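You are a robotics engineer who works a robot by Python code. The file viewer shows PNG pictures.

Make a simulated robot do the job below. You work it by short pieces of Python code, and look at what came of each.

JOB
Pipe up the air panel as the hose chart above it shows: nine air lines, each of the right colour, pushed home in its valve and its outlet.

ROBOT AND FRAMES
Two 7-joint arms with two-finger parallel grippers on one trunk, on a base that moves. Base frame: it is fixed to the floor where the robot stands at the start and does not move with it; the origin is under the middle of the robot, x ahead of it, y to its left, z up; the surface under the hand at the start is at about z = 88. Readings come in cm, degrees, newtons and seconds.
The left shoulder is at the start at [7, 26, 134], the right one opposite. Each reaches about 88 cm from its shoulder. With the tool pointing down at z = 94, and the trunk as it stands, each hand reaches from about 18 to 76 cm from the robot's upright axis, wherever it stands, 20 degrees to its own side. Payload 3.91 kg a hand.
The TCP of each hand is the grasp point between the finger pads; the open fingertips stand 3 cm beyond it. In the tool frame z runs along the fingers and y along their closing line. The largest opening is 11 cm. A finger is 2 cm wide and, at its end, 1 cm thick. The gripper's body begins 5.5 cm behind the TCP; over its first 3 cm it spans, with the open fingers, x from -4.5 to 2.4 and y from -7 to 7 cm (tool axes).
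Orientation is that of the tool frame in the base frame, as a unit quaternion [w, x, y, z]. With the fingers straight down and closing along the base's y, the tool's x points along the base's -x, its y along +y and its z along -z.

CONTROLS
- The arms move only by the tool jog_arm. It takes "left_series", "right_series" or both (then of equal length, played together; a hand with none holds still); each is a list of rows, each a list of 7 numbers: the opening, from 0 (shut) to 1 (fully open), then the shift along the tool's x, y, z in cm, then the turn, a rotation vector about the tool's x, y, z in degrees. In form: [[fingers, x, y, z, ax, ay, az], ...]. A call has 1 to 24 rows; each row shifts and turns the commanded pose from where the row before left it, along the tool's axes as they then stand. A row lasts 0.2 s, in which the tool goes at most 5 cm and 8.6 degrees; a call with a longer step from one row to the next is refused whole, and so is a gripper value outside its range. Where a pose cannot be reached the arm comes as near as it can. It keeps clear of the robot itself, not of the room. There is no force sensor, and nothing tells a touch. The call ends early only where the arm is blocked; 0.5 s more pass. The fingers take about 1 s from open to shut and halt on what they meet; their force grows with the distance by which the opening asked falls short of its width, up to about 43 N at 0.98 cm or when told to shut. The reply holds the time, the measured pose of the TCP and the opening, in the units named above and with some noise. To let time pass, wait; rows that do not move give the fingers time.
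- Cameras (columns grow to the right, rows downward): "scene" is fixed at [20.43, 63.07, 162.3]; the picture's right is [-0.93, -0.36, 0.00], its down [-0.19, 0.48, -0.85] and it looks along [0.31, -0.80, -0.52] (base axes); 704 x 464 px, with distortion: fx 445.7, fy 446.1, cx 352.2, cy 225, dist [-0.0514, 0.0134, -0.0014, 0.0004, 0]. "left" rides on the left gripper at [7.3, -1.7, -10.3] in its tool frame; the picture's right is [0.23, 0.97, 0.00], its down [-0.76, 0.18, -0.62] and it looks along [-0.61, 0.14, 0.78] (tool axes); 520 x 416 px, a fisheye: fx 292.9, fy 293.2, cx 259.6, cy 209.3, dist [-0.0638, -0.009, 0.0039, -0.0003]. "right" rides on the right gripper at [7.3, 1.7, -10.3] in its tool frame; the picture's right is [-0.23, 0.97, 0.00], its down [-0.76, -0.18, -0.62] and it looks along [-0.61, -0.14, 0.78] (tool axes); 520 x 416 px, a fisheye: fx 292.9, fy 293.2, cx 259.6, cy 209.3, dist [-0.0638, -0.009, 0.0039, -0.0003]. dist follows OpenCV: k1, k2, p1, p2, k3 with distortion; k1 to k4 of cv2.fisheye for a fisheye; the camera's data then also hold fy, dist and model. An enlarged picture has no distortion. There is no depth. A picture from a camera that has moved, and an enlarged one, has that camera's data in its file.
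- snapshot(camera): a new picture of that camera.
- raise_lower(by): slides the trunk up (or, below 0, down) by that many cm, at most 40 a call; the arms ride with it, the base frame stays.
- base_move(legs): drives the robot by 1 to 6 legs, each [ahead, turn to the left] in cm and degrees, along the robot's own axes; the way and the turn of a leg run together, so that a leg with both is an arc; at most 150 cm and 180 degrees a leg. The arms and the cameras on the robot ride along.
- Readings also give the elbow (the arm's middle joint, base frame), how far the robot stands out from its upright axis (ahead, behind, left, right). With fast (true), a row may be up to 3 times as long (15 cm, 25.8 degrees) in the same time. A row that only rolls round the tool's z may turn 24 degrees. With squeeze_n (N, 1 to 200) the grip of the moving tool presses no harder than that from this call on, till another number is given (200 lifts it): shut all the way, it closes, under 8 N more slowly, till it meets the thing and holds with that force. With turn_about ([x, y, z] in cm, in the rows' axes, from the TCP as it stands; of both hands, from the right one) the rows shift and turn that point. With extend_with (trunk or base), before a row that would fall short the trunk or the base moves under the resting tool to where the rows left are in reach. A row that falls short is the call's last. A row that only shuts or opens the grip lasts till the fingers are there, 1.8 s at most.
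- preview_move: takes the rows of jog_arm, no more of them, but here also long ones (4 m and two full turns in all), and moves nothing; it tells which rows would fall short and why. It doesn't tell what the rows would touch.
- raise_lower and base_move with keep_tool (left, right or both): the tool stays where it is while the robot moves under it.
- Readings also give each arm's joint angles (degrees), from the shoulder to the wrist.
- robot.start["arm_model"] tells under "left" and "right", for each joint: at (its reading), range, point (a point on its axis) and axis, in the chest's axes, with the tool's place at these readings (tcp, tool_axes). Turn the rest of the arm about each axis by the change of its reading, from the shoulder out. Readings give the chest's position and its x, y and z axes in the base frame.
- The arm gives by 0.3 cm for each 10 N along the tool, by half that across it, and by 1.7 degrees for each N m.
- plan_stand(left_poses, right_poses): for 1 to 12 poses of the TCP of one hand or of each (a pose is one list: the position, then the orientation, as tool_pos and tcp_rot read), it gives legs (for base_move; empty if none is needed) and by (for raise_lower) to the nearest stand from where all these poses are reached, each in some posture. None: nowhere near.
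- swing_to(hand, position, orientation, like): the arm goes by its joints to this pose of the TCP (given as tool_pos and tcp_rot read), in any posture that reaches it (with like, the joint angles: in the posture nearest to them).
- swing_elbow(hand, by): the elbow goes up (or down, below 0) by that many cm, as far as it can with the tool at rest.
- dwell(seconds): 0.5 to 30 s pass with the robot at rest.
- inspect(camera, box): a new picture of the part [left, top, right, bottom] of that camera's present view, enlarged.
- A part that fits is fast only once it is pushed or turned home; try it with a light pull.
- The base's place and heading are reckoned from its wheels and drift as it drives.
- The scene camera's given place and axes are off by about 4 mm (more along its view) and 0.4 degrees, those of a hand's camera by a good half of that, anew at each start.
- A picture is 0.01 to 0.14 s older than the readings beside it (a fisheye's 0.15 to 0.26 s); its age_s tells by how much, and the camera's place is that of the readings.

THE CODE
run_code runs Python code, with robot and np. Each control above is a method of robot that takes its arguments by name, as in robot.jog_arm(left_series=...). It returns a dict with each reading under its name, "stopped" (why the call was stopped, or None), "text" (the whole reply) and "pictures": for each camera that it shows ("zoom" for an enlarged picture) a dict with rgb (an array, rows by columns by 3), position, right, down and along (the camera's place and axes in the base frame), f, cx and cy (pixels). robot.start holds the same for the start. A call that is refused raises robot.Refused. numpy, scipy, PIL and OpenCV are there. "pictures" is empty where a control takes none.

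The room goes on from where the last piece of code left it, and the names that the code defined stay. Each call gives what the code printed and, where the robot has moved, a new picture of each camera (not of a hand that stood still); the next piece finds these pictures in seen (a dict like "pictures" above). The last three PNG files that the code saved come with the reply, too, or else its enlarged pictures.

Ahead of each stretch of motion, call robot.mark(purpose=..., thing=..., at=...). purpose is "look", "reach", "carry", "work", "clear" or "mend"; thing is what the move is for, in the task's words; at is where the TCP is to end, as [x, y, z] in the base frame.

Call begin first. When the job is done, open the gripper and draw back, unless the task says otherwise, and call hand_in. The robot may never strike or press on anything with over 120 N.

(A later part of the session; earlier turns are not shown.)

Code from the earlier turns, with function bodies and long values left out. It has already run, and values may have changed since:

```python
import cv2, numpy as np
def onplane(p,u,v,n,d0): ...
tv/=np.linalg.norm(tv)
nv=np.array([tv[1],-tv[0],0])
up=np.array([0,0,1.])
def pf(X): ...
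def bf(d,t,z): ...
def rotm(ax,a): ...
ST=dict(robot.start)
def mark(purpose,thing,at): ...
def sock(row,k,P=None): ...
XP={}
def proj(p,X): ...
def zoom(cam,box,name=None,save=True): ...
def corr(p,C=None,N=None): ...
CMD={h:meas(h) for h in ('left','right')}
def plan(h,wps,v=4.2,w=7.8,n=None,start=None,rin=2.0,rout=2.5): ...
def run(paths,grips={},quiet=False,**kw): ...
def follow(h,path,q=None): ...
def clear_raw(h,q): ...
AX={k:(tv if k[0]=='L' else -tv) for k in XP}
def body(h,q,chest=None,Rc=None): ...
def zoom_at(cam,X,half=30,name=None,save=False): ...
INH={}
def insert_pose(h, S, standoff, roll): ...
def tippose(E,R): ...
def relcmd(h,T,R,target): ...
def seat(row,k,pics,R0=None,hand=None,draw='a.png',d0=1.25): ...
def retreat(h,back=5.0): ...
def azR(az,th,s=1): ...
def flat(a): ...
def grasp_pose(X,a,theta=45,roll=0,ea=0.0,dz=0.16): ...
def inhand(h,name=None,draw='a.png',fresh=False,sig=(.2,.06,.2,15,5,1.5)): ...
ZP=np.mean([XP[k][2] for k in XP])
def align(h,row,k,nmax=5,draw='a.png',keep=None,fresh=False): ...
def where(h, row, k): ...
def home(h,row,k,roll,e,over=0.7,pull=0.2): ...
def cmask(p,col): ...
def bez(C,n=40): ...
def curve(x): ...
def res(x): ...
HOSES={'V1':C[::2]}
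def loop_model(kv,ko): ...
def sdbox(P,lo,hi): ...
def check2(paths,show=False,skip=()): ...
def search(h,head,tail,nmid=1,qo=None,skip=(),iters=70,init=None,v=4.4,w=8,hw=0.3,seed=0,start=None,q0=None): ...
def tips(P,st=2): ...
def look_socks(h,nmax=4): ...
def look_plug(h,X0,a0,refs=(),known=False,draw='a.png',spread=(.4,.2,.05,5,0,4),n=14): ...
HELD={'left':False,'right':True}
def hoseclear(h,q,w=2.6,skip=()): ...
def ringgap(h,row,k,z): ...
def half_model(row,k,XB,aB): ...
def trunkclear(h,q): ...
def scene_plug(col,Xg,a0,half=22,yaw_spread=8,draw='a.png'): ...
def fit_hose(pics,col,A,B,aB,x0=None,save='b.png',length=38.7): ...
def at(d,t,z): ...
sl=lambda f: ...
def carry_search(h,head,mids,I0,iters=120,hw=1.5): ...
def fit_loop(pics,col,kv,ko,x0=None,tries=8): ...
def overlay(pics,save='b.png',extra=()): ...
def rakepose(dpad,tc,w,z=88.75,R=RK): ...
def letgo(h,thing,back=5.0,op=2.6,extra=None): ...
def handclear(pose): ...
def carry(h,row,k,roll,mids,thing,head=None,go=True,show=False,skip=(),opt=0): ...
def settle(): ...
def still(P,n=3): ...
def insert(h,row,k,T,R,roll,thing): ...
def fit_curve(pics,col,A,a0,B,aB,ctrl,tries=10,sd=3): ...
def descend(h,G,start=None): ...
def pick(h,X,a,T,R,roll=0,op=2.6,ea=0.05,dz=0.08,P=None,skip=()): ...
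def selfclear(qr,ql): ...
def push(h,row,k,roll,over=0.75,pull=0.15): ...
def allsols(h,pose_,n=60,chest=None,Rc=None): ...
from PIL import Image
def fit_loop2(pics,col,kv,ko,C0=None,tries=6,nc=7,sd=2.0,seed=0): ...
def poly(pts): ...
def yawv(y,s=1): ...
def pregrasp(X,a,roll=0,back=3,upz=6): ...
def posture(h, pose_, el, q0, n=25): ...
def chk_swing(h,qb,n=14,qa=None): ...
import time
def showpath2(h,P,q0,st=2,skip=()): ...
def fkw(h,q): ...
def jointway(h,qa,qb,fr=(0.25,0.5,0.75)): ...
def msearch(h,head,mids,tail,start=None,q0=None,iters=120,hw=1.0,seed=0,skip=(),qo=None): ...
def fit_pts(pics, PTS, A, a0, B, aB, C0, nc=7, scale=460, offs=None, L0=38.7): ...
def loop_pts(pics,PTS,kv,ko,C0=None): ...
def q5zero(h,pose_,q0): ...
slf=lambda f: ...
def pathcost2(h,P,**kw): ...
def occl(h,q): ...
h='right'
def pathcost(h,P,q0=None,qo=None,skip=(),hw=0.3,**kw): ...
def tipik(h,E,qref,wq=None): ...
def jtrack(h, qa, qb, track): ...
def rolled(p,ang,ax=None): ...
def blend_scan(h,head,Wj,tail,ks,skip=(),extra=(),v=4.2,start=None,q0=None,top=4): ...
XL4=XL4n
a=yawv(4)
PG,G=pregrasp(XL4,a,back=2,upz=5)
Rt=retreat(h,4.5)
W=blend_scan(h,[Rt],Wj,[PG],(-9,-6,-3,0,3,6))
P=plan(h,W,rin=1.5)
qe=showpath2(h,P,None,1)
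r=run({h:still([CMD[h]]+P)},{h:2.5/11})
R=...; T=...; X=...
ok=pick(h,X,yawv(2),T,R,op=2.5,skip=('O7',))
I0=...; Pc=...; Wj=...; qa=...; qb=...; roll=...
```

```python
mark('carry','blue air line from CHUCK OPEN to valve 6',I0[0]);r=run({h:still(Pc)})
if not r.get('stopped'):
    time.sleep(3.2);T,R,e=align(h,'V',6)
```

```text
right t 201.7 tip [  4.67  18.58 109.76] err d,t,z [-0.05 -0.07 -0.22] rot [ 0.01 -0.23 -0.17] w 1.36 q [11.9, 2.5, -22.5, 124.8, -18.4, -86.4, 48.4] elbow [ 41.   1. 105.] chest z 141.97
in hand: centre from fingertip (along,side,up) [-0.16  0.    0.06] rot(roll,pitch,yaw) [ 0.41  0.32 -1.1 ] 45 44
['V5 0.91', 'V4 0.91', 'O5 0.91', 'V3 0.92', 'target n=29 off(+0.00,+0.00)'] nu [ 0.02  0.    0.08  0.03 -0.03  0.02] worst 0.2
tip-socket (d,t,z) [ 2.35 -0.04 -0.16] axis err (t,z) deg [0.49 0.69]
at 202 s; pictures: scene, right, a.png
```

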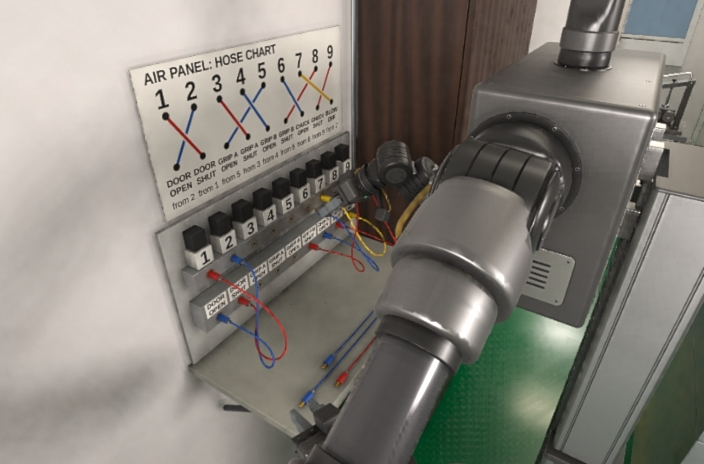

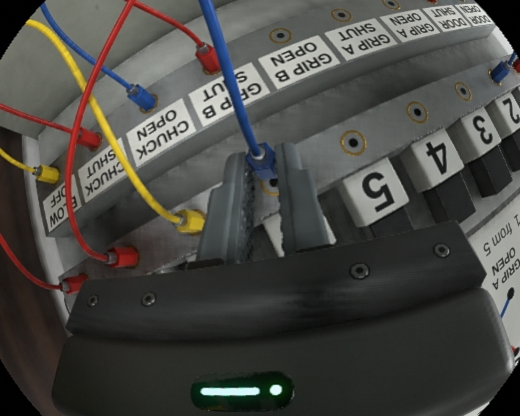

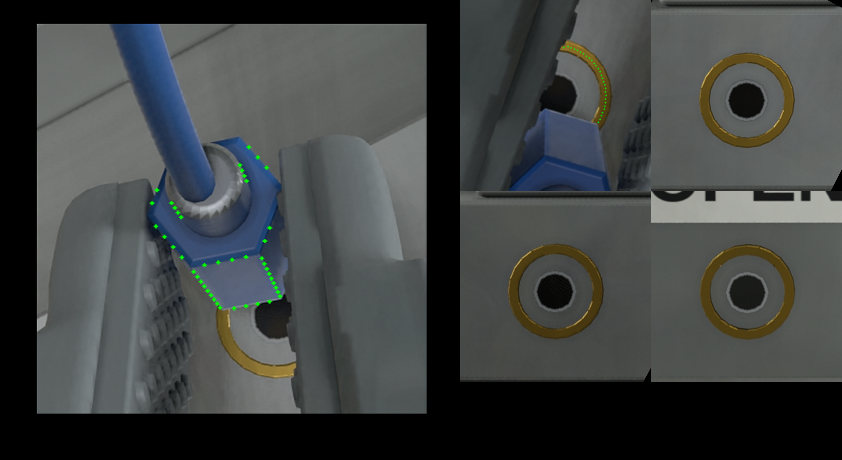

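```python
ok=insert(h,'V',6,T,R,roll,'blue air line into valve 6');print(ok)
time.sleep(2)
x,ri=INH[h];T1,R1,e,z=where(h,'V',6)
seat('V',6,[zoom_at('scene',sock('V',6)-nv*1.5,12)],R0=R1@ri,hand=(T1,R1,ST[h+'_width']+0.14),draw='b.png');
```

```text
right t 203.4 tip [  1.94  18.66 110.08] err d,t,z [ 0.05 -0.04 -0.06] rot [ 0.19  0.08 -0.09] w 1.36 q [14.1, -1.9, -18.4, 119.9, -17.4, -86.2, 43.2] elbow [ 40.   3. 106.] chest z 141.97
  tip-socket if no slip [-0.45 -0.01  0.  ] from 4 sockets
right t 205.3 tip [  1.08  18.72 110.03] err d,t,z [-0.21  0.03 -0.15] rot [0.16 0.11 0.05] w 1.36 q [14.8, -2.2, -18.0, 118.7, -17.3, -85.6, 42.6] elbow [ 39.   4. 106.] chest z 141.8
  tip-socket if no slip [-1.21 -0.01 -0.01] from 3 sockets
  slip along 0.02 45 44 gap 0.03 gap by ring (0.02, 30)
True
  tip-socket if no slip [-1.21 -0.01 -0.01] from 3 sockets
V 6 gap of hex to face -0.015 off [-0.01  0.01] 15 12 0.02
at 205 s; pictures: scene, right, a.png, b.png
```

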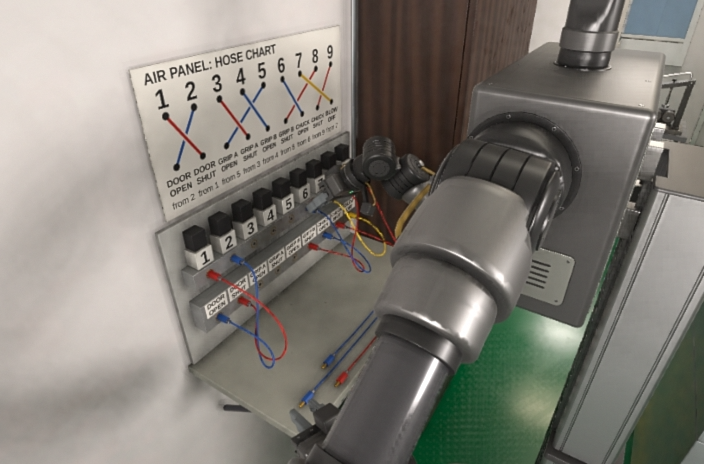

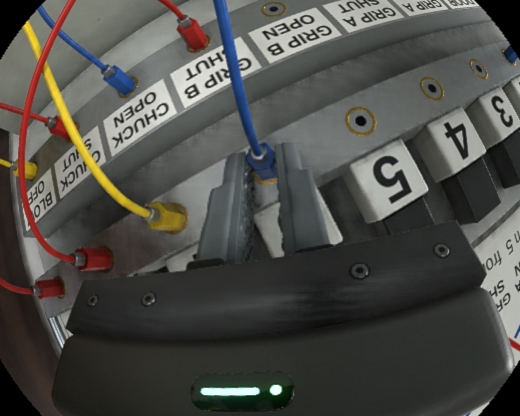

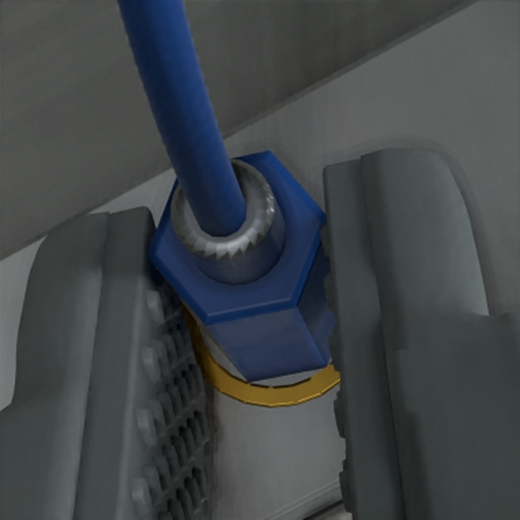

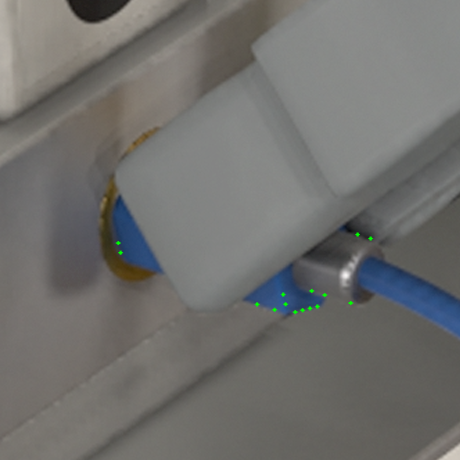

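```python
HELD[h]=False;HOSES.pop('O7')
ps=zoom('scene',[290,170,410,320],None,False)
pl2=zoom_at('left',bf(12,12,102),48);prr=zoom('right',[0,0,330,280],None,False);pics=[ps,pl2,prr];overlay(pics)
```

```text
at 205 s; pictures: b.png
```

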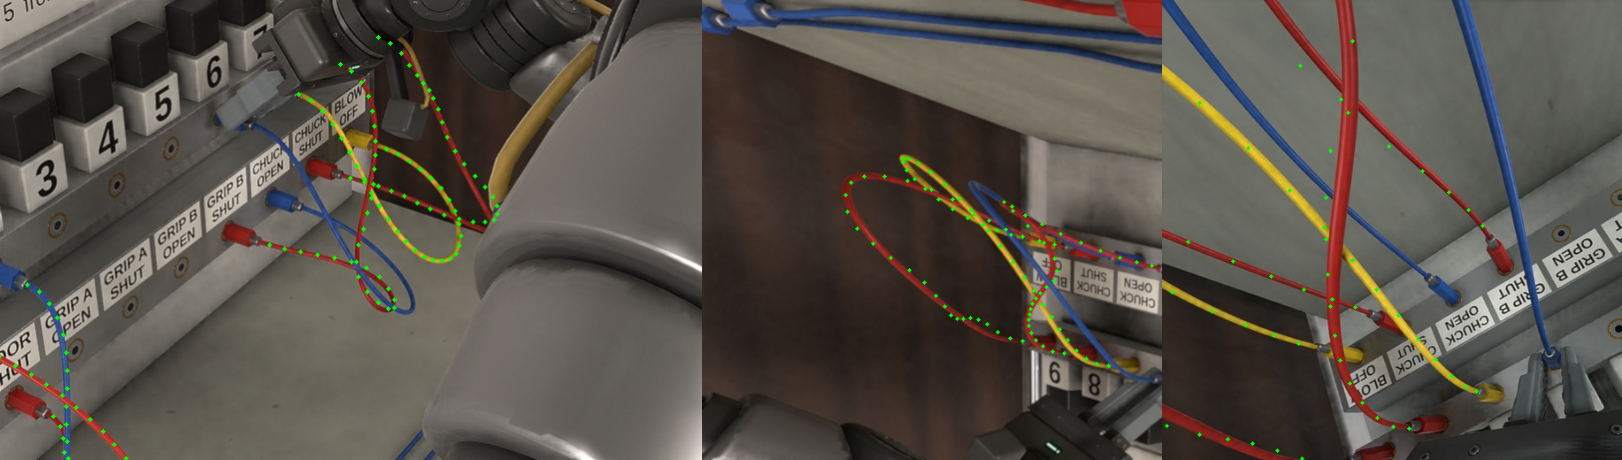

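```python
HOSES['V6']=loop_pts(pics,[[(270,135),(300,172),(335,225),(365,272),(392,305),(408,312),(413,295),(400,265),(370,238),(325,213)],[(1130,372),(1095,340),(1050,280),(1005,220),(980,188),(972,186),(985,203),(1030,228),(1090,250)],[(1540,320),(1522,240),(1497,130),(1465,10),(1410,260),(1330,190),(1250,100),(1175,10)]],6,7)
overlay(pics)
Xc={k:pf(XP[k]).round(2) for k in ('L1','L2','L3','R1','R2','R3')};print(Xc)
XL3,RL3,_=scene_plug('blue',XP['L3'],tv,half=8,draw=None)
for yaw in (0,4,8):
    G=grasp_pose(XL3,yawv(yaw));q=posture(h,G,np.array([38,4,108]),[21,-3,-40,80,-61,-38,17],n=8);print(yaw,q.round(0),pf(body(h,q)[5][1]).round(0),hoseclear(h,q))
for k_,rolls in ((5,(-20,-10,0,10)),(4,(-10,0,10,20)),(3,(0,10,20,30))):
    for roll_ in rolls:
        o=[]
        for so in (2.5,-1.5):
            I=insert_pose(h,sock('O',k_),so,roll_);q=posture(h,I,np.array([42,5,106]),[10,0,-30,105,0,-80,50],n=6)
            o.append((q.round(0).astype(int).tolist(),pf(body(h,q)[5][1]).round(0).astype(int).tolist(),hoseclear(h,q)))
        print(k_,roll_,o[0],o[1][2])
```

```text
0.62 [[3, 19, 110], [7, 19, 109], [10, 20, 107], [13, 21, 104], [15, 21, 101], [17, 19, 98], [16, 16, 96], [14, 13, 97], [10, 12, 98], [7, 12, 98]]
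{'L1': array([25.15, 42.07, 88.67]), 'L2': array([22.14, 49.75, 88.67]), 'L3': array([20.24, 39.66, 88.67]), 'R1': array([24.82, -0.67, 88.67]), 'R2': array([22.09,  6.95, 88.66]), 'R3': array([20.24, -3.12, 88.66])}
blob [20.24 39.43 88.66] fit [20.23 39.6  88.63] yaw(from +t toward the panel) -0.5 pitch 1.1 roll 0.4 85 71
0 [ 16.   0. -37.  82. -63. -39.  13.] [ 38.   3. 106.] (2.2, 'fore', 'V6@d15')
4 [ 15.   2. -39.  85. -58. -40.  15.] [ 39.   2. 106.] (3.1, 'fore', 'V6@d15')
8 [ 14.   3. -42.  87. -53. -41.  17.] [ 40.   2. 106.] (3.9, 'fore', 'V6@d16')
5 -20 ([43, 6, -79, 95, -26, -103, 88], [25, 0, 114], (0.6, 'hand', 'V6@d12')) (1.4, 'hand', 'V6@d10')
5 -10 ([43, 11, -80, 100, -19, -96, 90], [25, -3, 115], (-0.3, 'hand', 'V6@d12')) (0.2, 'hand', 'V6@d10')
5 0 ([45, 9, -100, 98, 74, -88, 24], [25, -1, 115], (-0.8, 'hand', 'V6@d11')) (-0.9, 'hand', 'V6@d10')
5 10 ([20, 4, -63, 103, 61, -70, 4], [37, 1, 107], (-1.3, 'hand', 'V6@d11')) (-1.3, 'hand', 'V6@d9')
4 -10 ([45, 2, -82, 91, -17, -96, 90], [25, 3, 115], (5.7, 'hand', 'V6@d13')) (6.2, 'hand', 'V2@d6')
4 0 ([43, -1, -98, 89, 73, -88, 22], [26, 5, 114], (4.8, 'hand', 'V6@d13')) (5.1, 'hand', 'V6@d11')
4 10 ([25, -2, -71, 94, 66, -71, 9], [35, 6, 108], (3.8, 'hand', 'V6@d12')) (3.8, 'hand', 'V6@d12')
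4 20 ([14, -3, -54, 100, 42, -63, 17], [41, 6, 106], (2.3, 'hand', 'V6@d11')) (2.4, 'hand', 'V6@d10')
3 0 ([39, -11, -91, 77, 70, -83, 19], [29, 11, 113], (2.9, 'hand', 'V2@d7')) (1.6, 'hand', 'V2@d7')
3 10 ([27, -10, -74, 84, 63, -70, 14], [34, 11, 110], (3.7, 'finger', 'V1@d4')) (3.0, 'hand', 'V2@d6')
3 20 ([18, -9, -61, 90, 47, -61, 20], [38, 10, 107], (3.7, 'finger', 'V1@d4')) (3.7, 'finger', 'V1@d3')
3 30 ([15, -5, -55, 94, 29, -57, 38], [40, 7, 106], (3.8, 'finger', 'V1@d4')) (3.8, 'finger', 'V1@d3')
at 205 s; pictures: b.png
```

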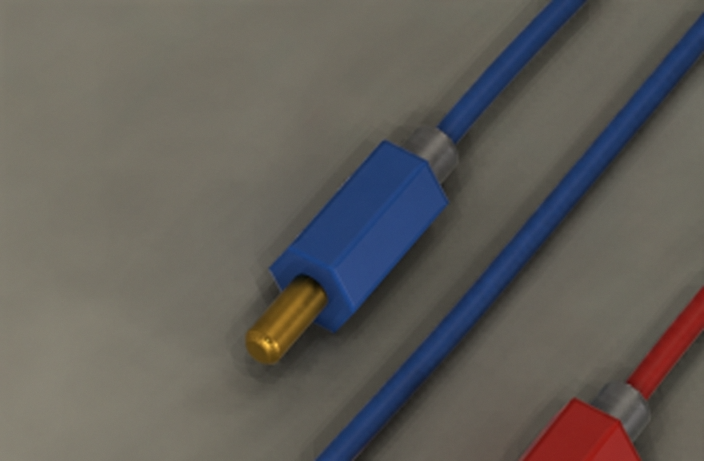

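```python
a=yawv(2);PG,G=pregrasp(XL3,a,back=2,upz=5)
Rt=retreat(h,4.5);qa=follow(h,plan(h,[Rt]))[-1][0]
qb=posture(h,PG,np.array([38,3,107]),[16,0,-37,90,-66,-42,22],n=10);print(qb.round(0))
Wj=jtrack(h,qa,qb,[(8,23,111,.18),(13,29,105,.48),(18,34.5,98.5,.8)])
W=blend_scan(h,[Rt],Wj,[PG],(-9,-6,-3,0,3,6))
P=plan(h,W,rin=1.5);qe=showpath2(h,P,None,1);showpath2(h,descend(h,G,PG),qe,2);print(check2({h:P}))
```

```text
[ 17.   1. -33.  93. -75. -43.  27.]
[(16.7, -3.0, -3.0, -1.0, 6.0, -72.0), (18.1, -6.0, 0.0, -3.0, 6.0, -69.0), (18.6, 0.0, -6.0, 1.0, 7.0, -75.0), (21.3, -9.0, 6.0, -3.0, 5.0, -79.0)]
0 tip [  3.  18. 112.] [ 13.  -6. -15. 124. -18. -90.  38.] el [ 40.   6. 106.] cab 14.0 pan 6.6 sh 14.5 tr 2.2 m 17 e 0.00 (0.8, 'finger', 'V6@d3')
1 tip [  5.  19. 112.] [ 11.  -6. -17. 128. -20. -92.  36.] el [ 41.   6. 105.] cab 15.1 pan 9.4 sh 15.0 tr 2.2 m 16 e 0.00 (1.9, 'finger', 'V6@d5')
2 tip [  7.  21. 112.] [ 10.  -3. -22. 129. -24. -90.  38.] el [ 42.   4. 105.] cab 14.0 pan 10.8 sh 15.1 tr 3.4 m 15 e 0.00 (1.4, 'finger', 'V6@d6')
3 tip [  8.  23. 110.] [ 10.   0. -26. 128. -28. -87.  39.] el [ 42.   2. 105.] cab 13.2 pan 12.1 sh 15.1 tr 4.0 m 16 e 0.00 (1.6, 'finger', 'V6@d8')
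4 tip [ 10.  25. 109.] [ 10.   3. -30. 127. -31. -84.  39.] el [ 42.   1. 105.] cab 12.4 pan 13.0 sh 15.2 tr 4.4 m 17 e 0.00 (2.5, 'finger', 'V6@d9')
5 tip [ 11.  27. 107.] [ 10.   5. -33. 126. -33. -81.  39.] el [ 42.  -1. 105.] cab 11.5 pan 13.8 sh 15.2 tr 5.0 m 18 e 0.00 (3.5, 'finger', 'V6@d11')
6 tip [ 12.  28. 106.] [  9.   6. -35. 125. -35. -77.  36.] el [ 43.  -1. 105.] cab 11.7 pan 14.5 sh 15.5 tr 5.1 m 19 e 0.00 (4.4, 'finger', 'V6@d12')
7 tip [ 14.  30. 104.] [  8.   5. -33. 123. -42. -73.  33.] el [ 44.  -0. 105.] cab 12.8 pan 15.0 sh 16.0 tr 4.8 m 21 e 0.00 (5.2, 'hand', 'V6@d12')
8 tip [ 15.  31. 103.] [  8.   5. -32. 120. -49. -68.  32.] el [ 44.  -0. 105.] cab 12.9 pan 15.4 sh 16.0 tr 5.0 m 24 e 0.00 (4.6, 'hand', 'V6@d13')
9 tip [ 16.  32. 101.] [  9.   5. -33. 118. -54. -63.  31.] el [ 43.  -1. 105.] cab 12.3 pan 15.7 sh 14.6 tr 5.6 m 26 e 0.00 (4.4, 'hand', 'V6@d13')
10 tip [17. 34. 99.] [ 10.   6. -34. 114. -58. -58.  30.] el [ 42.  -1. 105.] cab 11.3 pan 15.9 sh 13.2 tr 6.3 m 26 e 0.00 (4.8, 'hand', 'V6@d13')
11 tip [18. 35. 97.] [ 13.   6. -35. 109. -63. -53.  30.] el [ 41.  -1. 105.] cab 10.2 pan 15.9 sh 11.6 tr 7.0 m 21 e 0.00 (5.0, 'hand', 'V6@d14')
12 tip [19. 36. 96.] [ 16.   5. -36. 102. -68. -47.  30.] el [ 39.  -0. 106.] cab 9.1 pan 15.6 sh 10.0 tr 6.5 m 16 e 0.00 (4.1, 'stalk', 'V6@d16')
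13 tip [20. 37. 94.] [ 18.   4. -37.  96. -71. -42.  30.] el [ 38.   1. 106.] cab 8.6 pan 14.5 sh 8.8 tr 6.1 m 13 e 0.00 (3.3, 'stalk', 'V6@d16')
14 tip [20. 38. 94.] [ 18.   3. -37.  94. -72. -41.  29.] el [ 37.   1. 107.] cab 8.5 pan 13.8 sh 8.3 tr 5.9 m 12 e 0.00 (2.9, 'stalk', 'V6@d16')
0 tip [20. 38. 93.] [ 18.   3. -37.  92. -70. -41.  27.] el [ 37.   1. 107.] cab 8.8 pan 14.0 sh 7.6 tr 5.7 m 14 e 0.00 (2.9, 'stalk', 'V6@d17')
2 tip [20. 39. 90.] [ 17.   2. -39.  86. -63. -40.  18.] el [ 38.   2. 106.] cab 10.1 pan 14.7 sh 4.6 tr 4.9 m 21 e 0.00 (3.3, 'fore', 'V6@d14')
4 tip [20. 40. 89.] [ 16.   1. -39.  83. -60. -39.  15.] el [ 38.   2. 106.] cab 10.4 pan 15.0 sh 3.3 tr 4.7 m 24 e 0.00 (2.7, 'fore', 'V6@d15')
right 15 rows {'cab': 8.5, 'panel': 6.6, 'shelf': 8.3, 'trunk': 2.2, 'margin': 12.3, 'err': 0.0} hose (0.8, 'finger', 'V6@d3') row 1 end q [ 18.   3. -37.  94. -72. -41.  29.] elbow [ 37.   1. 107.]
arm to arm 19.5 | every row is in reach
True
at 205 s; pictures: scene
```

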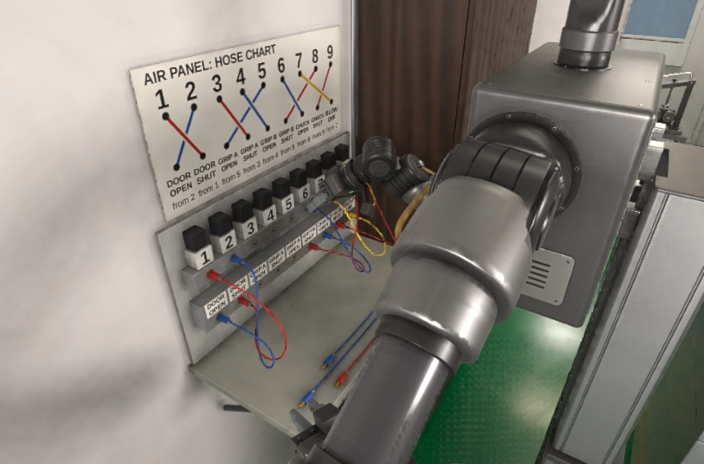

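```python
mark('reach','left plug of a blue air line, for GRIP B OPEN',PG[0])
r=run({h:still([CMD[h]]+P)},{h:2.15/11})
if not r.get('stopped'):
    time.sleep(1.0)
    X,Rp,T,R=look_plug(h,XL3,RL3[:,0],refs=('L2','L1'),known=True)
    z=zoom_at(h,XL3-nv*1.0,50);q_=corr(z);im=z['rgb'].copy()
    for dd in (1.5,1.75,2.0,2.25):
        for tt in np.arange(-2,2.1,0.5): cv2.circle(im,tuple(np.round(proj(q_,np.r_[(XL3-nv*dd+tv*tt)[:2],88.22])[0]).astype(int)),1,(0,255,0) if dd!=2 else (255,255,0),-1)
    Image.fromarray(im).resize((900,900)).save('b.png')
```

```text
right t 209.7 tip [20.17 37.57 93.67] err d,t,z [-0.12 -0.04 -0.12] rot [ 0.05 -0.1   0.  ] w 2.15 q [21.9, 7.0, -44.5, 94.6, -65.8, -36.8, 32.0] elbow [ 36.  -1. 108.] chest z 141.9
refs 1 3 nu [ 0.03 -0.01 -0.    0.02 -0.02  0.03] worst 0.9 | plug [20.23 39.6  88.63] yaw(from +t toward the panel) 0.1 pitch -0.3 roll 1.9 79 76 | tool-cmd [-0.11 -0.07 -0.13]
at 210 s; pictures: scene, right, a.png, b.png
```

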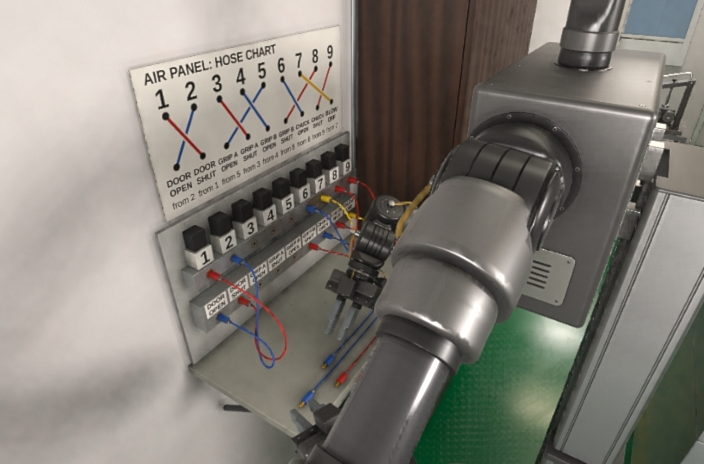

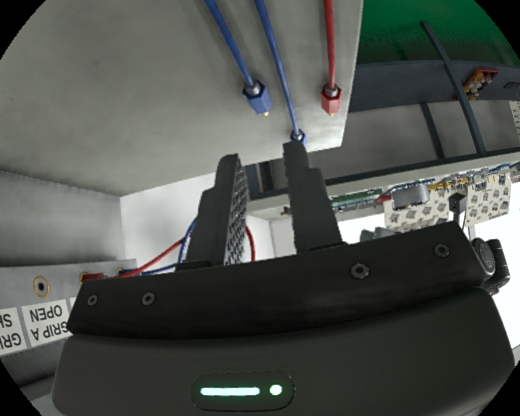

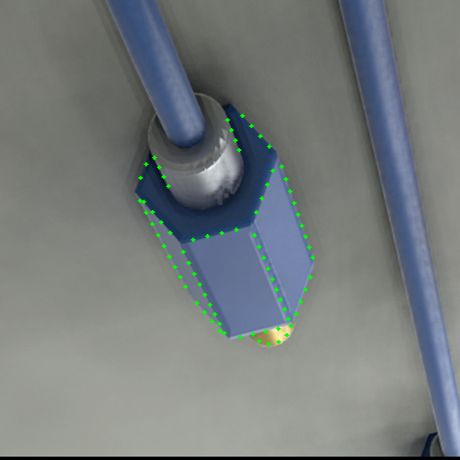

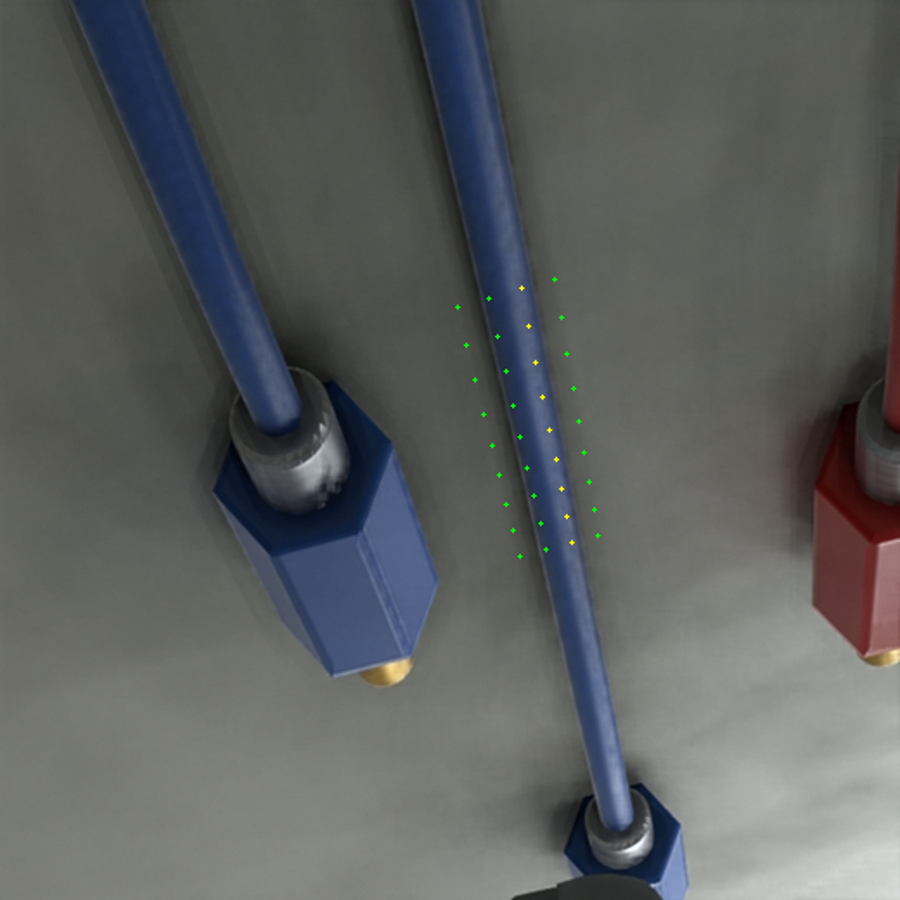

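```python
a=yawv(1);G=relcmd(h,T,R,grasp_pose(X,a,ea=0.05,dz=0.08));Bk=(G[0]-3.2*a,G[1])
P1=plan(h,[(Bk[0]+2*up,G[1]),Bk],v=2.4,rout=2.5)
P2=plan(h,[G],v=1.6,start=Bk,rin=1.2,rout=1.8)
P=P1+[Bk,Bk]+P2+[G,G];g=[1.1/11]*(len(P1)+1)+[2.3/11]*(len(P2)+2)+[0]
if check2({h:P}):
    r=run({h:P},{h:g});HELD[h]=True
    p,Xh,Rp=inhand(h,fresh=True,sig=(.25,.06,.2,15,5,3))
```

```text
right 12 rows {'cab': 5.7, 'panel': 13.9, 'shelf': 3.4, 'trunk': 6.3, 'margin': 19.1, 'err': 0.0} hose (1.8, 'wrist', 'V6@d15') row 4 end q [ 20.   4. -47.  83. -57. -34.  19.] elbow [ 36.   1. 107.]
arm to arm 19.1 | every row is in reach
right t 213.0 tip [20.23 39.69 88.83] err d,t,z [-0.11 -0.03 -0.01] rot [ 0.07 -0.22  0.21] w 1.36 q [20.5, 4.4, -47.2, 83.4, -56.4, -34.0, 19.4] elbow [ 37.   1. 107.] chest z 141.9
in hand: centre from fingertip (along,side,up) [-0.16  0.02 -0.07] rot(roll,pitch,yaw) [-0.81  0.27  0.02] 46 46
at 213 s; pictures: scene, right, a.png
```

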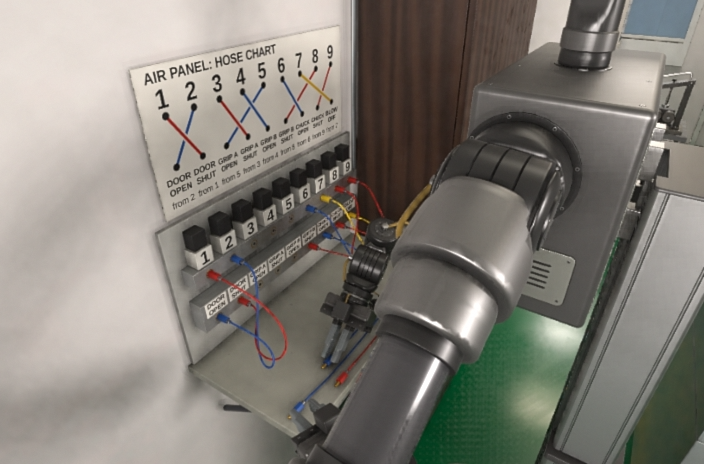

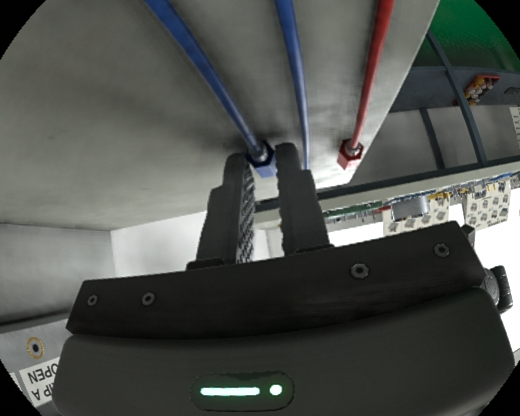

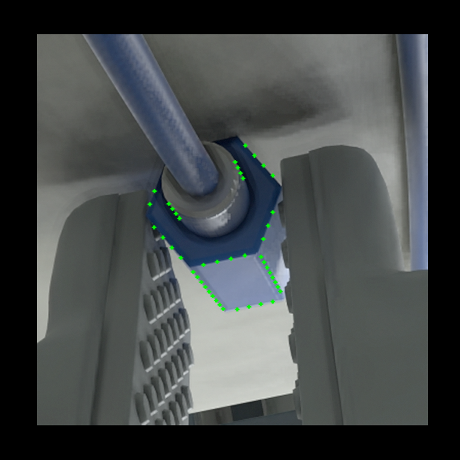

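```python
T0,R0=CMD[h];E0=T0+3*R0[:,2]
Hd=tippose(E0+3*up-1.5*flat(R0[:,2])+0.5*nv,rotm(up,np.radians(-4))@R0)
qa=follow(h,plan(h,[Hd]))[-1][0]
for roll in (0,4,8,12):
    I0=insert_pose(h,sock('O',5),2.5,roll);s=allsols(h,I0,n=80)
    print(roll,[x for x in s if x[4][2]<122][:3])
roll=8;I0=insert_pose(h,sock('O',5),2.5,roll);Iin=insert_pose(h,sock('O',5),-1.8,roll)
qb=posture(h,I0,np.array([38,2,107]),[20,4,-63,103,61,-70,4],n=10);print(qb.round(0))
Wj=jtrack(h,qa,qb,[(16,35,95,.3),(11,31,98,.6),(7,27.5,99.3,.87)])
Wc=blend_scan(h,[Hd],Wj,[I0],(-9,-6,-3,0,3,6),extra=[Iin])
Pc=plan(h,Wc);showpath2(h,Pc+[Iin],None,1);print(check2({h:Pc+[Iin]}))
```

```text
0 [(2.1, 2.1, 5, [44, 7, -68, 97, -79, -88, 148], [24, -1, 115]), (2.1, 2.1, 5, [44, 7, -68, 97, -79, -88, 147], [24, -1, 115]), (np.float64(1.5), 20.6, 9, [11, -14, -46, 98, 75, -56, -36], [42, 12, 107])]
4 [(np.float64(2.3), 10.2, 5, [22, 0, -66, 99, 79, -70, -13], [36, 4, 107]), (np.float64(2.2), 9.8, 4, [23, 0, -67, 99, 80, -71, -12], [36, 4, 108]), (2.1, 2.1, 10, [37, 8, -88, 100, 74, -81, 16], [29, -1, 112])]
8 [(np.float64(4.2), 14.3, 18, [14, -3, -54, 102, 66, -65, -12], [40, 6, 106]), (3.5, 3.5, 20, [29, 9, -76, 102, 64, -76, 17], [33, -2, 109]), (2.0, 2.0, 24, [31, 11, -79, 103, 60, -77, 24], [32, -3, 110])]
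12 [(np.float64(7.6), 9.1, 28, [18, 5, -60, 104, 55, -69, 10], [38, 1, 106]), (7.4, 7.4, 30, [20, 7, -63, 104, 53, -71, 16], [37, -1, 107]), (np.float64(7.1), 10.2, 26, [17, 3, -58, 104, 55, -69, 7], [39, 2, 106])]
[ 20.   2. -63. 102.  68. -70.  -2.]
[(60.4, -6.0, -3.0, -2.0, 2.0, 46.0), (61.4, -6.0, 0.0, -2.0, 2.0, 46.0), (62.1, -9.0, -9.0, -3.0, 2.0, 47.0), (62.3, -9.0, -6.0, -3.0, 2.0, 47.0)]
0 tip [20. 39. 90.] [ 20.   5. -46.  88. -58. -36.  23.] el [ 37.  -0. 107.] cab 7.3 pan 14.7 sh 4.9 tr 6.8 m 26 e 0.00 (3.4, 'wrist', 'V6@d15')
1 tip [19. 38. 92.] [ 18.   7. -45.  95. -55. -43.  27.] el [ 38.  -1. 107.] cab 7.7 pan 15.3 sh 6.8 tr 7.4 m 29 e 0.00 (4.1, 'stalk', 'V6@d17')
2 tip [18. 37. 93.] [ 15.   8. -46. 101. -46. -50.  25.] el [ 40.  -2. 106.] cab 8.9 pan 15.6 sh 7.9 tr 7.7 m 31 e 0.00 (4.9, 'hand', 'V6@d15')
3 tip [17. 36. 94.] [ 12.   8. -48. 105. -33. -56.  18.] el [ 42.  -2. 105.] cab 10.2 pan 15.9 sh 8.6 tr 6.7 m 31 e 0.00 (5.0, 'hand', 'V6@d15')
4 tip [16. 35. 95.] [ 11.   9. -52. 107. -16. -60.  11.] el [ 43.  -2. 105.] cab 10.8 pan 15.8 sh 9.3 tr 5.9 m 32 e 0.00 (4.9, 'hand', 'V6@d15')
5 tip [15. 34. 96.] [ 12.  10. -58. 109.   1. -63.   6.] el [ 42.  -2. 105.] cab 10.5 pan 15.5 sh 10.0 tr 5.5 m 33 e 0.00 (4.4, 'hand', 'V6@d15')
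6 tip [13. 33. 97.] [ 13.  10. -61. 109.  13. -66.   5.] el [ 42.  -2. 105.] cab 9.9 pan 14.9 sh 10.7 tr 5.2 m 33 e 0.00 (3.7, 'hand', 'V6@d15')
7 tip [12. 32. 97.] [ 15.   9. -64. 109.  25. -68.   4.] el [ 40.  -2. 106.] cab 9.2 pan 14.2 sh 11.4 tr 5.1 m 32 e 0.00 (2.9, 'hand', 'V6@d15')
8 tip [11. 31. 98.] [ 18.   9. -67. 108.  36. -69.   4.] el [ 39.  -2. 106.] cab 8.2 pan 13.5 sh 12.1 tr 5.1 m 32 e 0.00 (2.0, 'hand', 'V6@d14')
9 tip [ 9. 30. 99.] [ 20.   8. -70. 107.  46. -71.   5.] el [ 38.  -1. 107.] cab 7.2 pan 12.7 sh 12.7 tr 5.4 m 31 e 0.00 (1.3, 'hand', 'V6@d14')
10 tip [ 8. 28. 99.] [ 22.   7. -72. 106.  55. -72.   5.] el [ 36.  -1. 107.] cab 6.5 pan 11.5 sh 13.1 tr 5.9 m 29 e 0.00 (0.4, 'hand', 'V6@d13')
11 tip [ 6. 27. 99.] [ 24.   7. -73. 104.  63. -73.   6.] el [ 35.  -0. 108.] cab 6.2 pan 10.0 sh 13.5 tr 6.5 m 21 e 0.00 (-0.4, 'hand', 'V6@d11')
12 tip [ 5. 25. 99.] [ 25.   6. -71. 102.  66. -73.   7.] el [ 35.  -0. 108.] cab 6.1 pan 8.9 sh 13.7 tr 6.9 m 18 e 0.00 (-0.9, 'hand', 'V6@d11')
13 tip [ 5. 25. 99.] [ 25.   6. -71. 102.  67. -73.   8.] el [ 35.   0. 108.] cab 6.1 pan 8.4 sh 13.7 tr 7.1 m 17 e 0.00 (-1.1, 'hand', 'V6@d11')
14 tip [ 0. 25. 99.] [ 22.   3. -57.  96.  46. -70.  15.] el [ 36.   2. 107.] cab 8.1 pan 4.1 sh 13.6 tr 5.6 m 26 e 0.00 (-1.3, 'hand', 'V6@d8')
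right 15 rows {'cab': 6.1, 'panel': 4.1, 'shelf': 4.9, 'trunk': 5.1, 'margin': 17.3, 'err': 0.0} hose (-1.3, 'hand', 'V6@d8') row 15 end q [ 22.   3. -57.  96.  46. -70.  15.] elbow [ 36.   2. 107.]
arm to arm 19.2 | every row is in reach
True
at 213 s; pictures: scene
```

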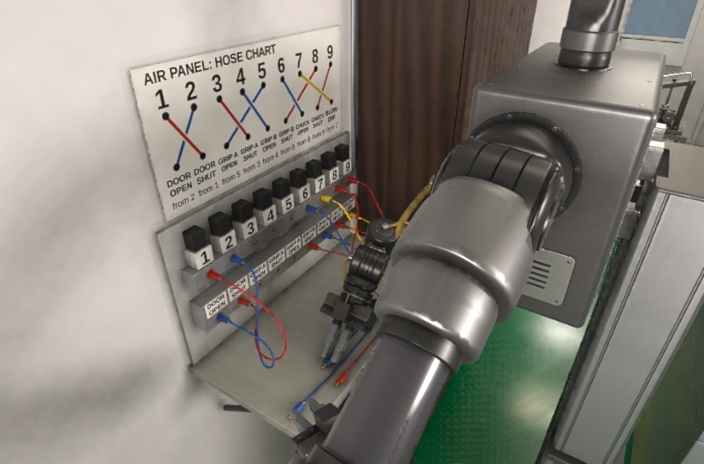

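```python
Wc=[Hd]+[rolled(p,a_) for p,a_ in zip(Wj,(-3,-2,-1))]+[I0];Pc=plan(h,Wc)
if check2({h:Pc+[Iin]}):
    mark('carry','blue air line to outlet GRIP B OPEN',I0[0]);r=run({h:still(Pc)})
    if not r.get('stopped'):
        time.sleep(3.2);T,R,e=align(h,'O',5);print(clear_raw(h,np.array(ST[h+'_joint angles'])))
```

```text
right 15 rows {'cab': 4.8, 'panel': 4.1, 'shelf': 4.9, 'trunk': 5.1, 'margin': 18.5, 'err': 0.0} hose (-1.3, 'hand', 'V6@d8') row 15 end q [ 23.   4. -58.  97.  45. -71.  17.] elbow [ 35.   1. 108.]
arm to arm 19.2 | every row is in reach
right t 216.5 tip [ 4.79 24.79 99.13] err d,t,z [0.01 0.   0.04] rot [ 0.   -0.12 -0.07] w 1.36 q [27.2, 7.7, -74.1, 102.0, 66.1, -74.8, 12.2] elbow [ 33.  -1. 109.] chest z 141.9
in hand: centre from fingertip (along,side,up) [-0.1   0.02 -0.07] rot(roll,pitch,yaw) [ 0.15 -0.12  0.46] 44 44
['O4 0.91', 'O3 0.92', 'target n=25 off(+0.00,+0.02)'] nu [-0.04 -0.15 -0.15 -0.07  0.05 -0.01] worst 0.4
tip-socket (d,t,z) [ 2.43 -0.15 -0.07] axis err (t,z) deg [0.34 0.58]
{'cabinet': 4.619999018289735, 'wall': 11.591114591907823, 'panel': 8.491114591907824, 'shelf': 13.66624327993208}
at 217 s; pictures: scene, right, a.png
```

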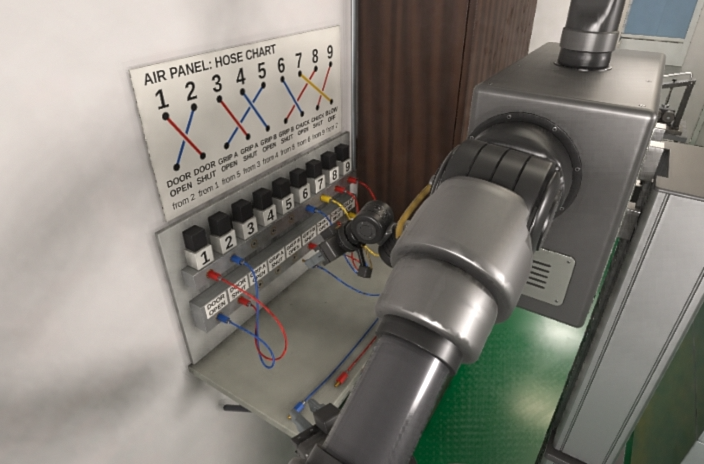

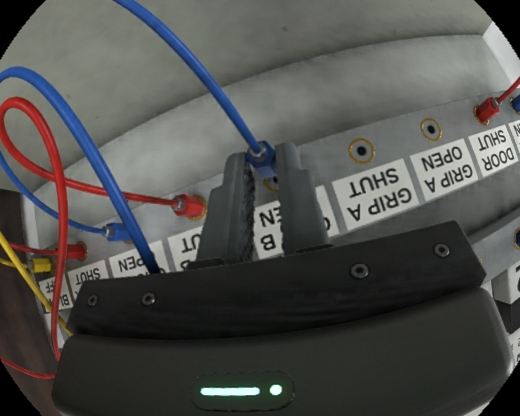

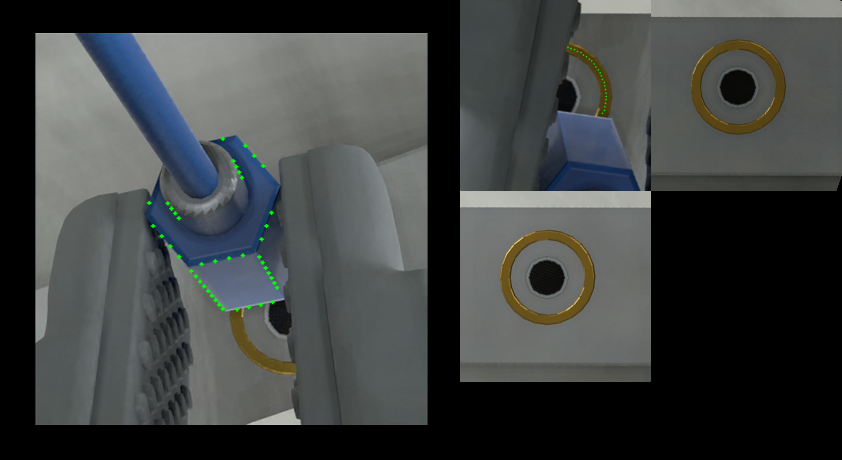

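```python
ok=insert(h,'O',5,T,R,roll,'blue air line into outlet GRIP B OPEN');print(ok)
time.sleep(2)
x,ri=INH[h];T1,R1,e,z=where(h,'O',5)
seat('O',5,[zoom_at('scene',sock('O',5)-nv*1.5,12)],R0=R1@ri,hand=(T1,R1,ST[h+'_width']+0.14),draw=None)
Image.fromarray(zoom('scene',[270,170,400,320],None,False)['rgb']).save('b.png')
```

```text
right t 218.2 tip [ 1.84 24.95 99.12] err d,t,z [-0.02  0.01 -0.05] rot [0.21 0.16 0.18] w 1.36 q [23.6, 4.6, -61.4, 98.4, 50.7, -72.6, 15.6] elbow [ 35.   1. 108.] chest z 141.9
  tip-socket if no slip [-0.51  0.01 -0.  ] from 4 sockets
right t 220.1 tip [ 1.19 24.87 99.09] err d,t,z [-0.07 -0.07 -0.13] rot [ 0.05 -0.01  0.16] w 1.36 q [23.0, 3.8, -58.9, 97.6, 47.9, -71.7, 15.8] elbow [ 35.   1. 108.] chest z 141.9
  tip-socket if no slip [-1.23  0.01 -0.03] from 4 sockets
  slip along -0.04 44 42 gap 0.05 gap by ring (0.04, 32)
True
  tip-socket if no slip [-1.23  0.01 -0.03] from 4 sockets
O 5 gap of hex to face -0.088 off [ 0.01 -0.01] 18 16 0.02
at 220 s; pictures: scene, right, a.png, b.png
```

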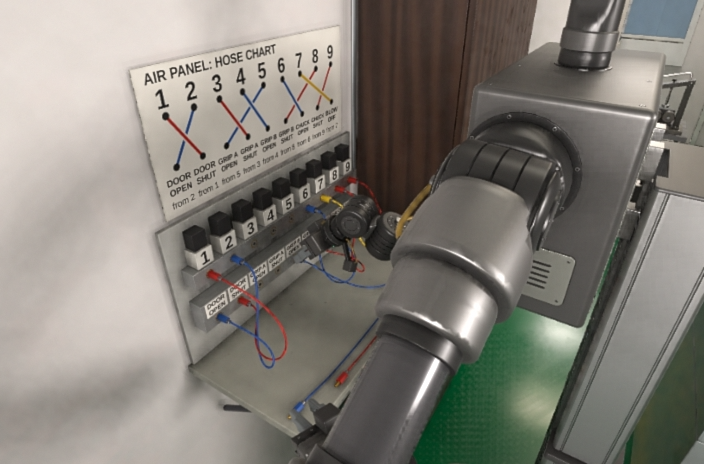

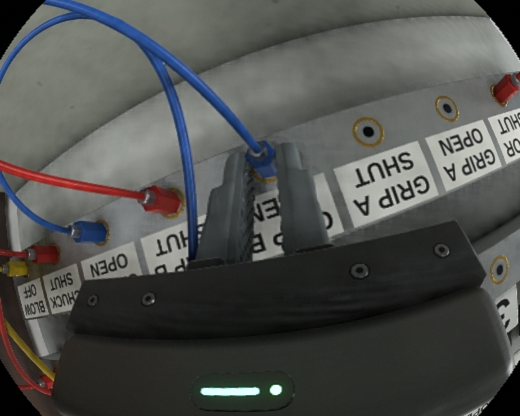

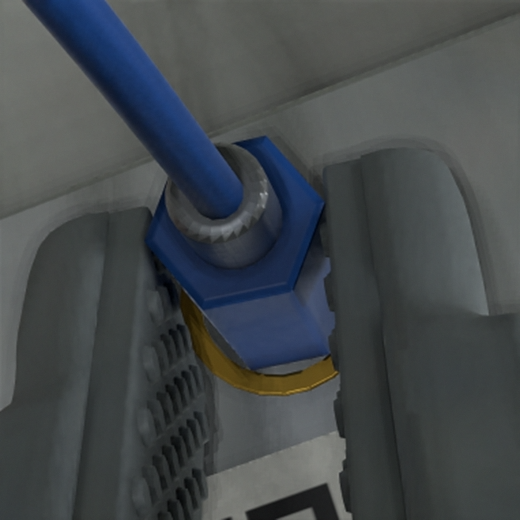

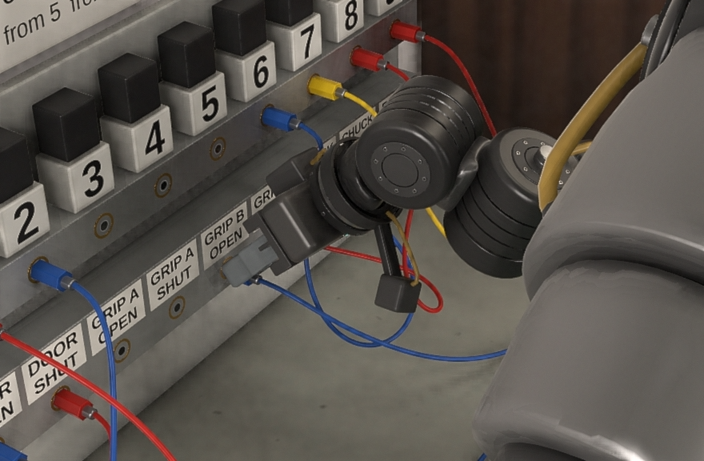

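```python
HELD[h]=False
Xg=onplane(corr({**robot.snapshot(camera='scene')['pictures']['scene'],'cam':'scene'}),299,407,up,ZP);print(pf(Xg))
XL2,RL2,_=scene_plug('blue',Xg,tv,half=9,draw='a.png')
pl2=zoom('left',[0,0,280,130],None,False);Image.fromarray(pl2['rgb']).resize((1400,int(1400*pl2['rgb'].shape[0]/pl2['rgb'].shape[1]))).save('c.png')
```

```text
[22.2  52.31 88.66]
blob [22.07 52.2  88.66] fit [22.04 52.79 88.67] yaw(from +t toward the panel) 3.7 pitch -0.3 roll -0.0 56 46
at 220 s; pictures: b.png, a.png, c.png
```

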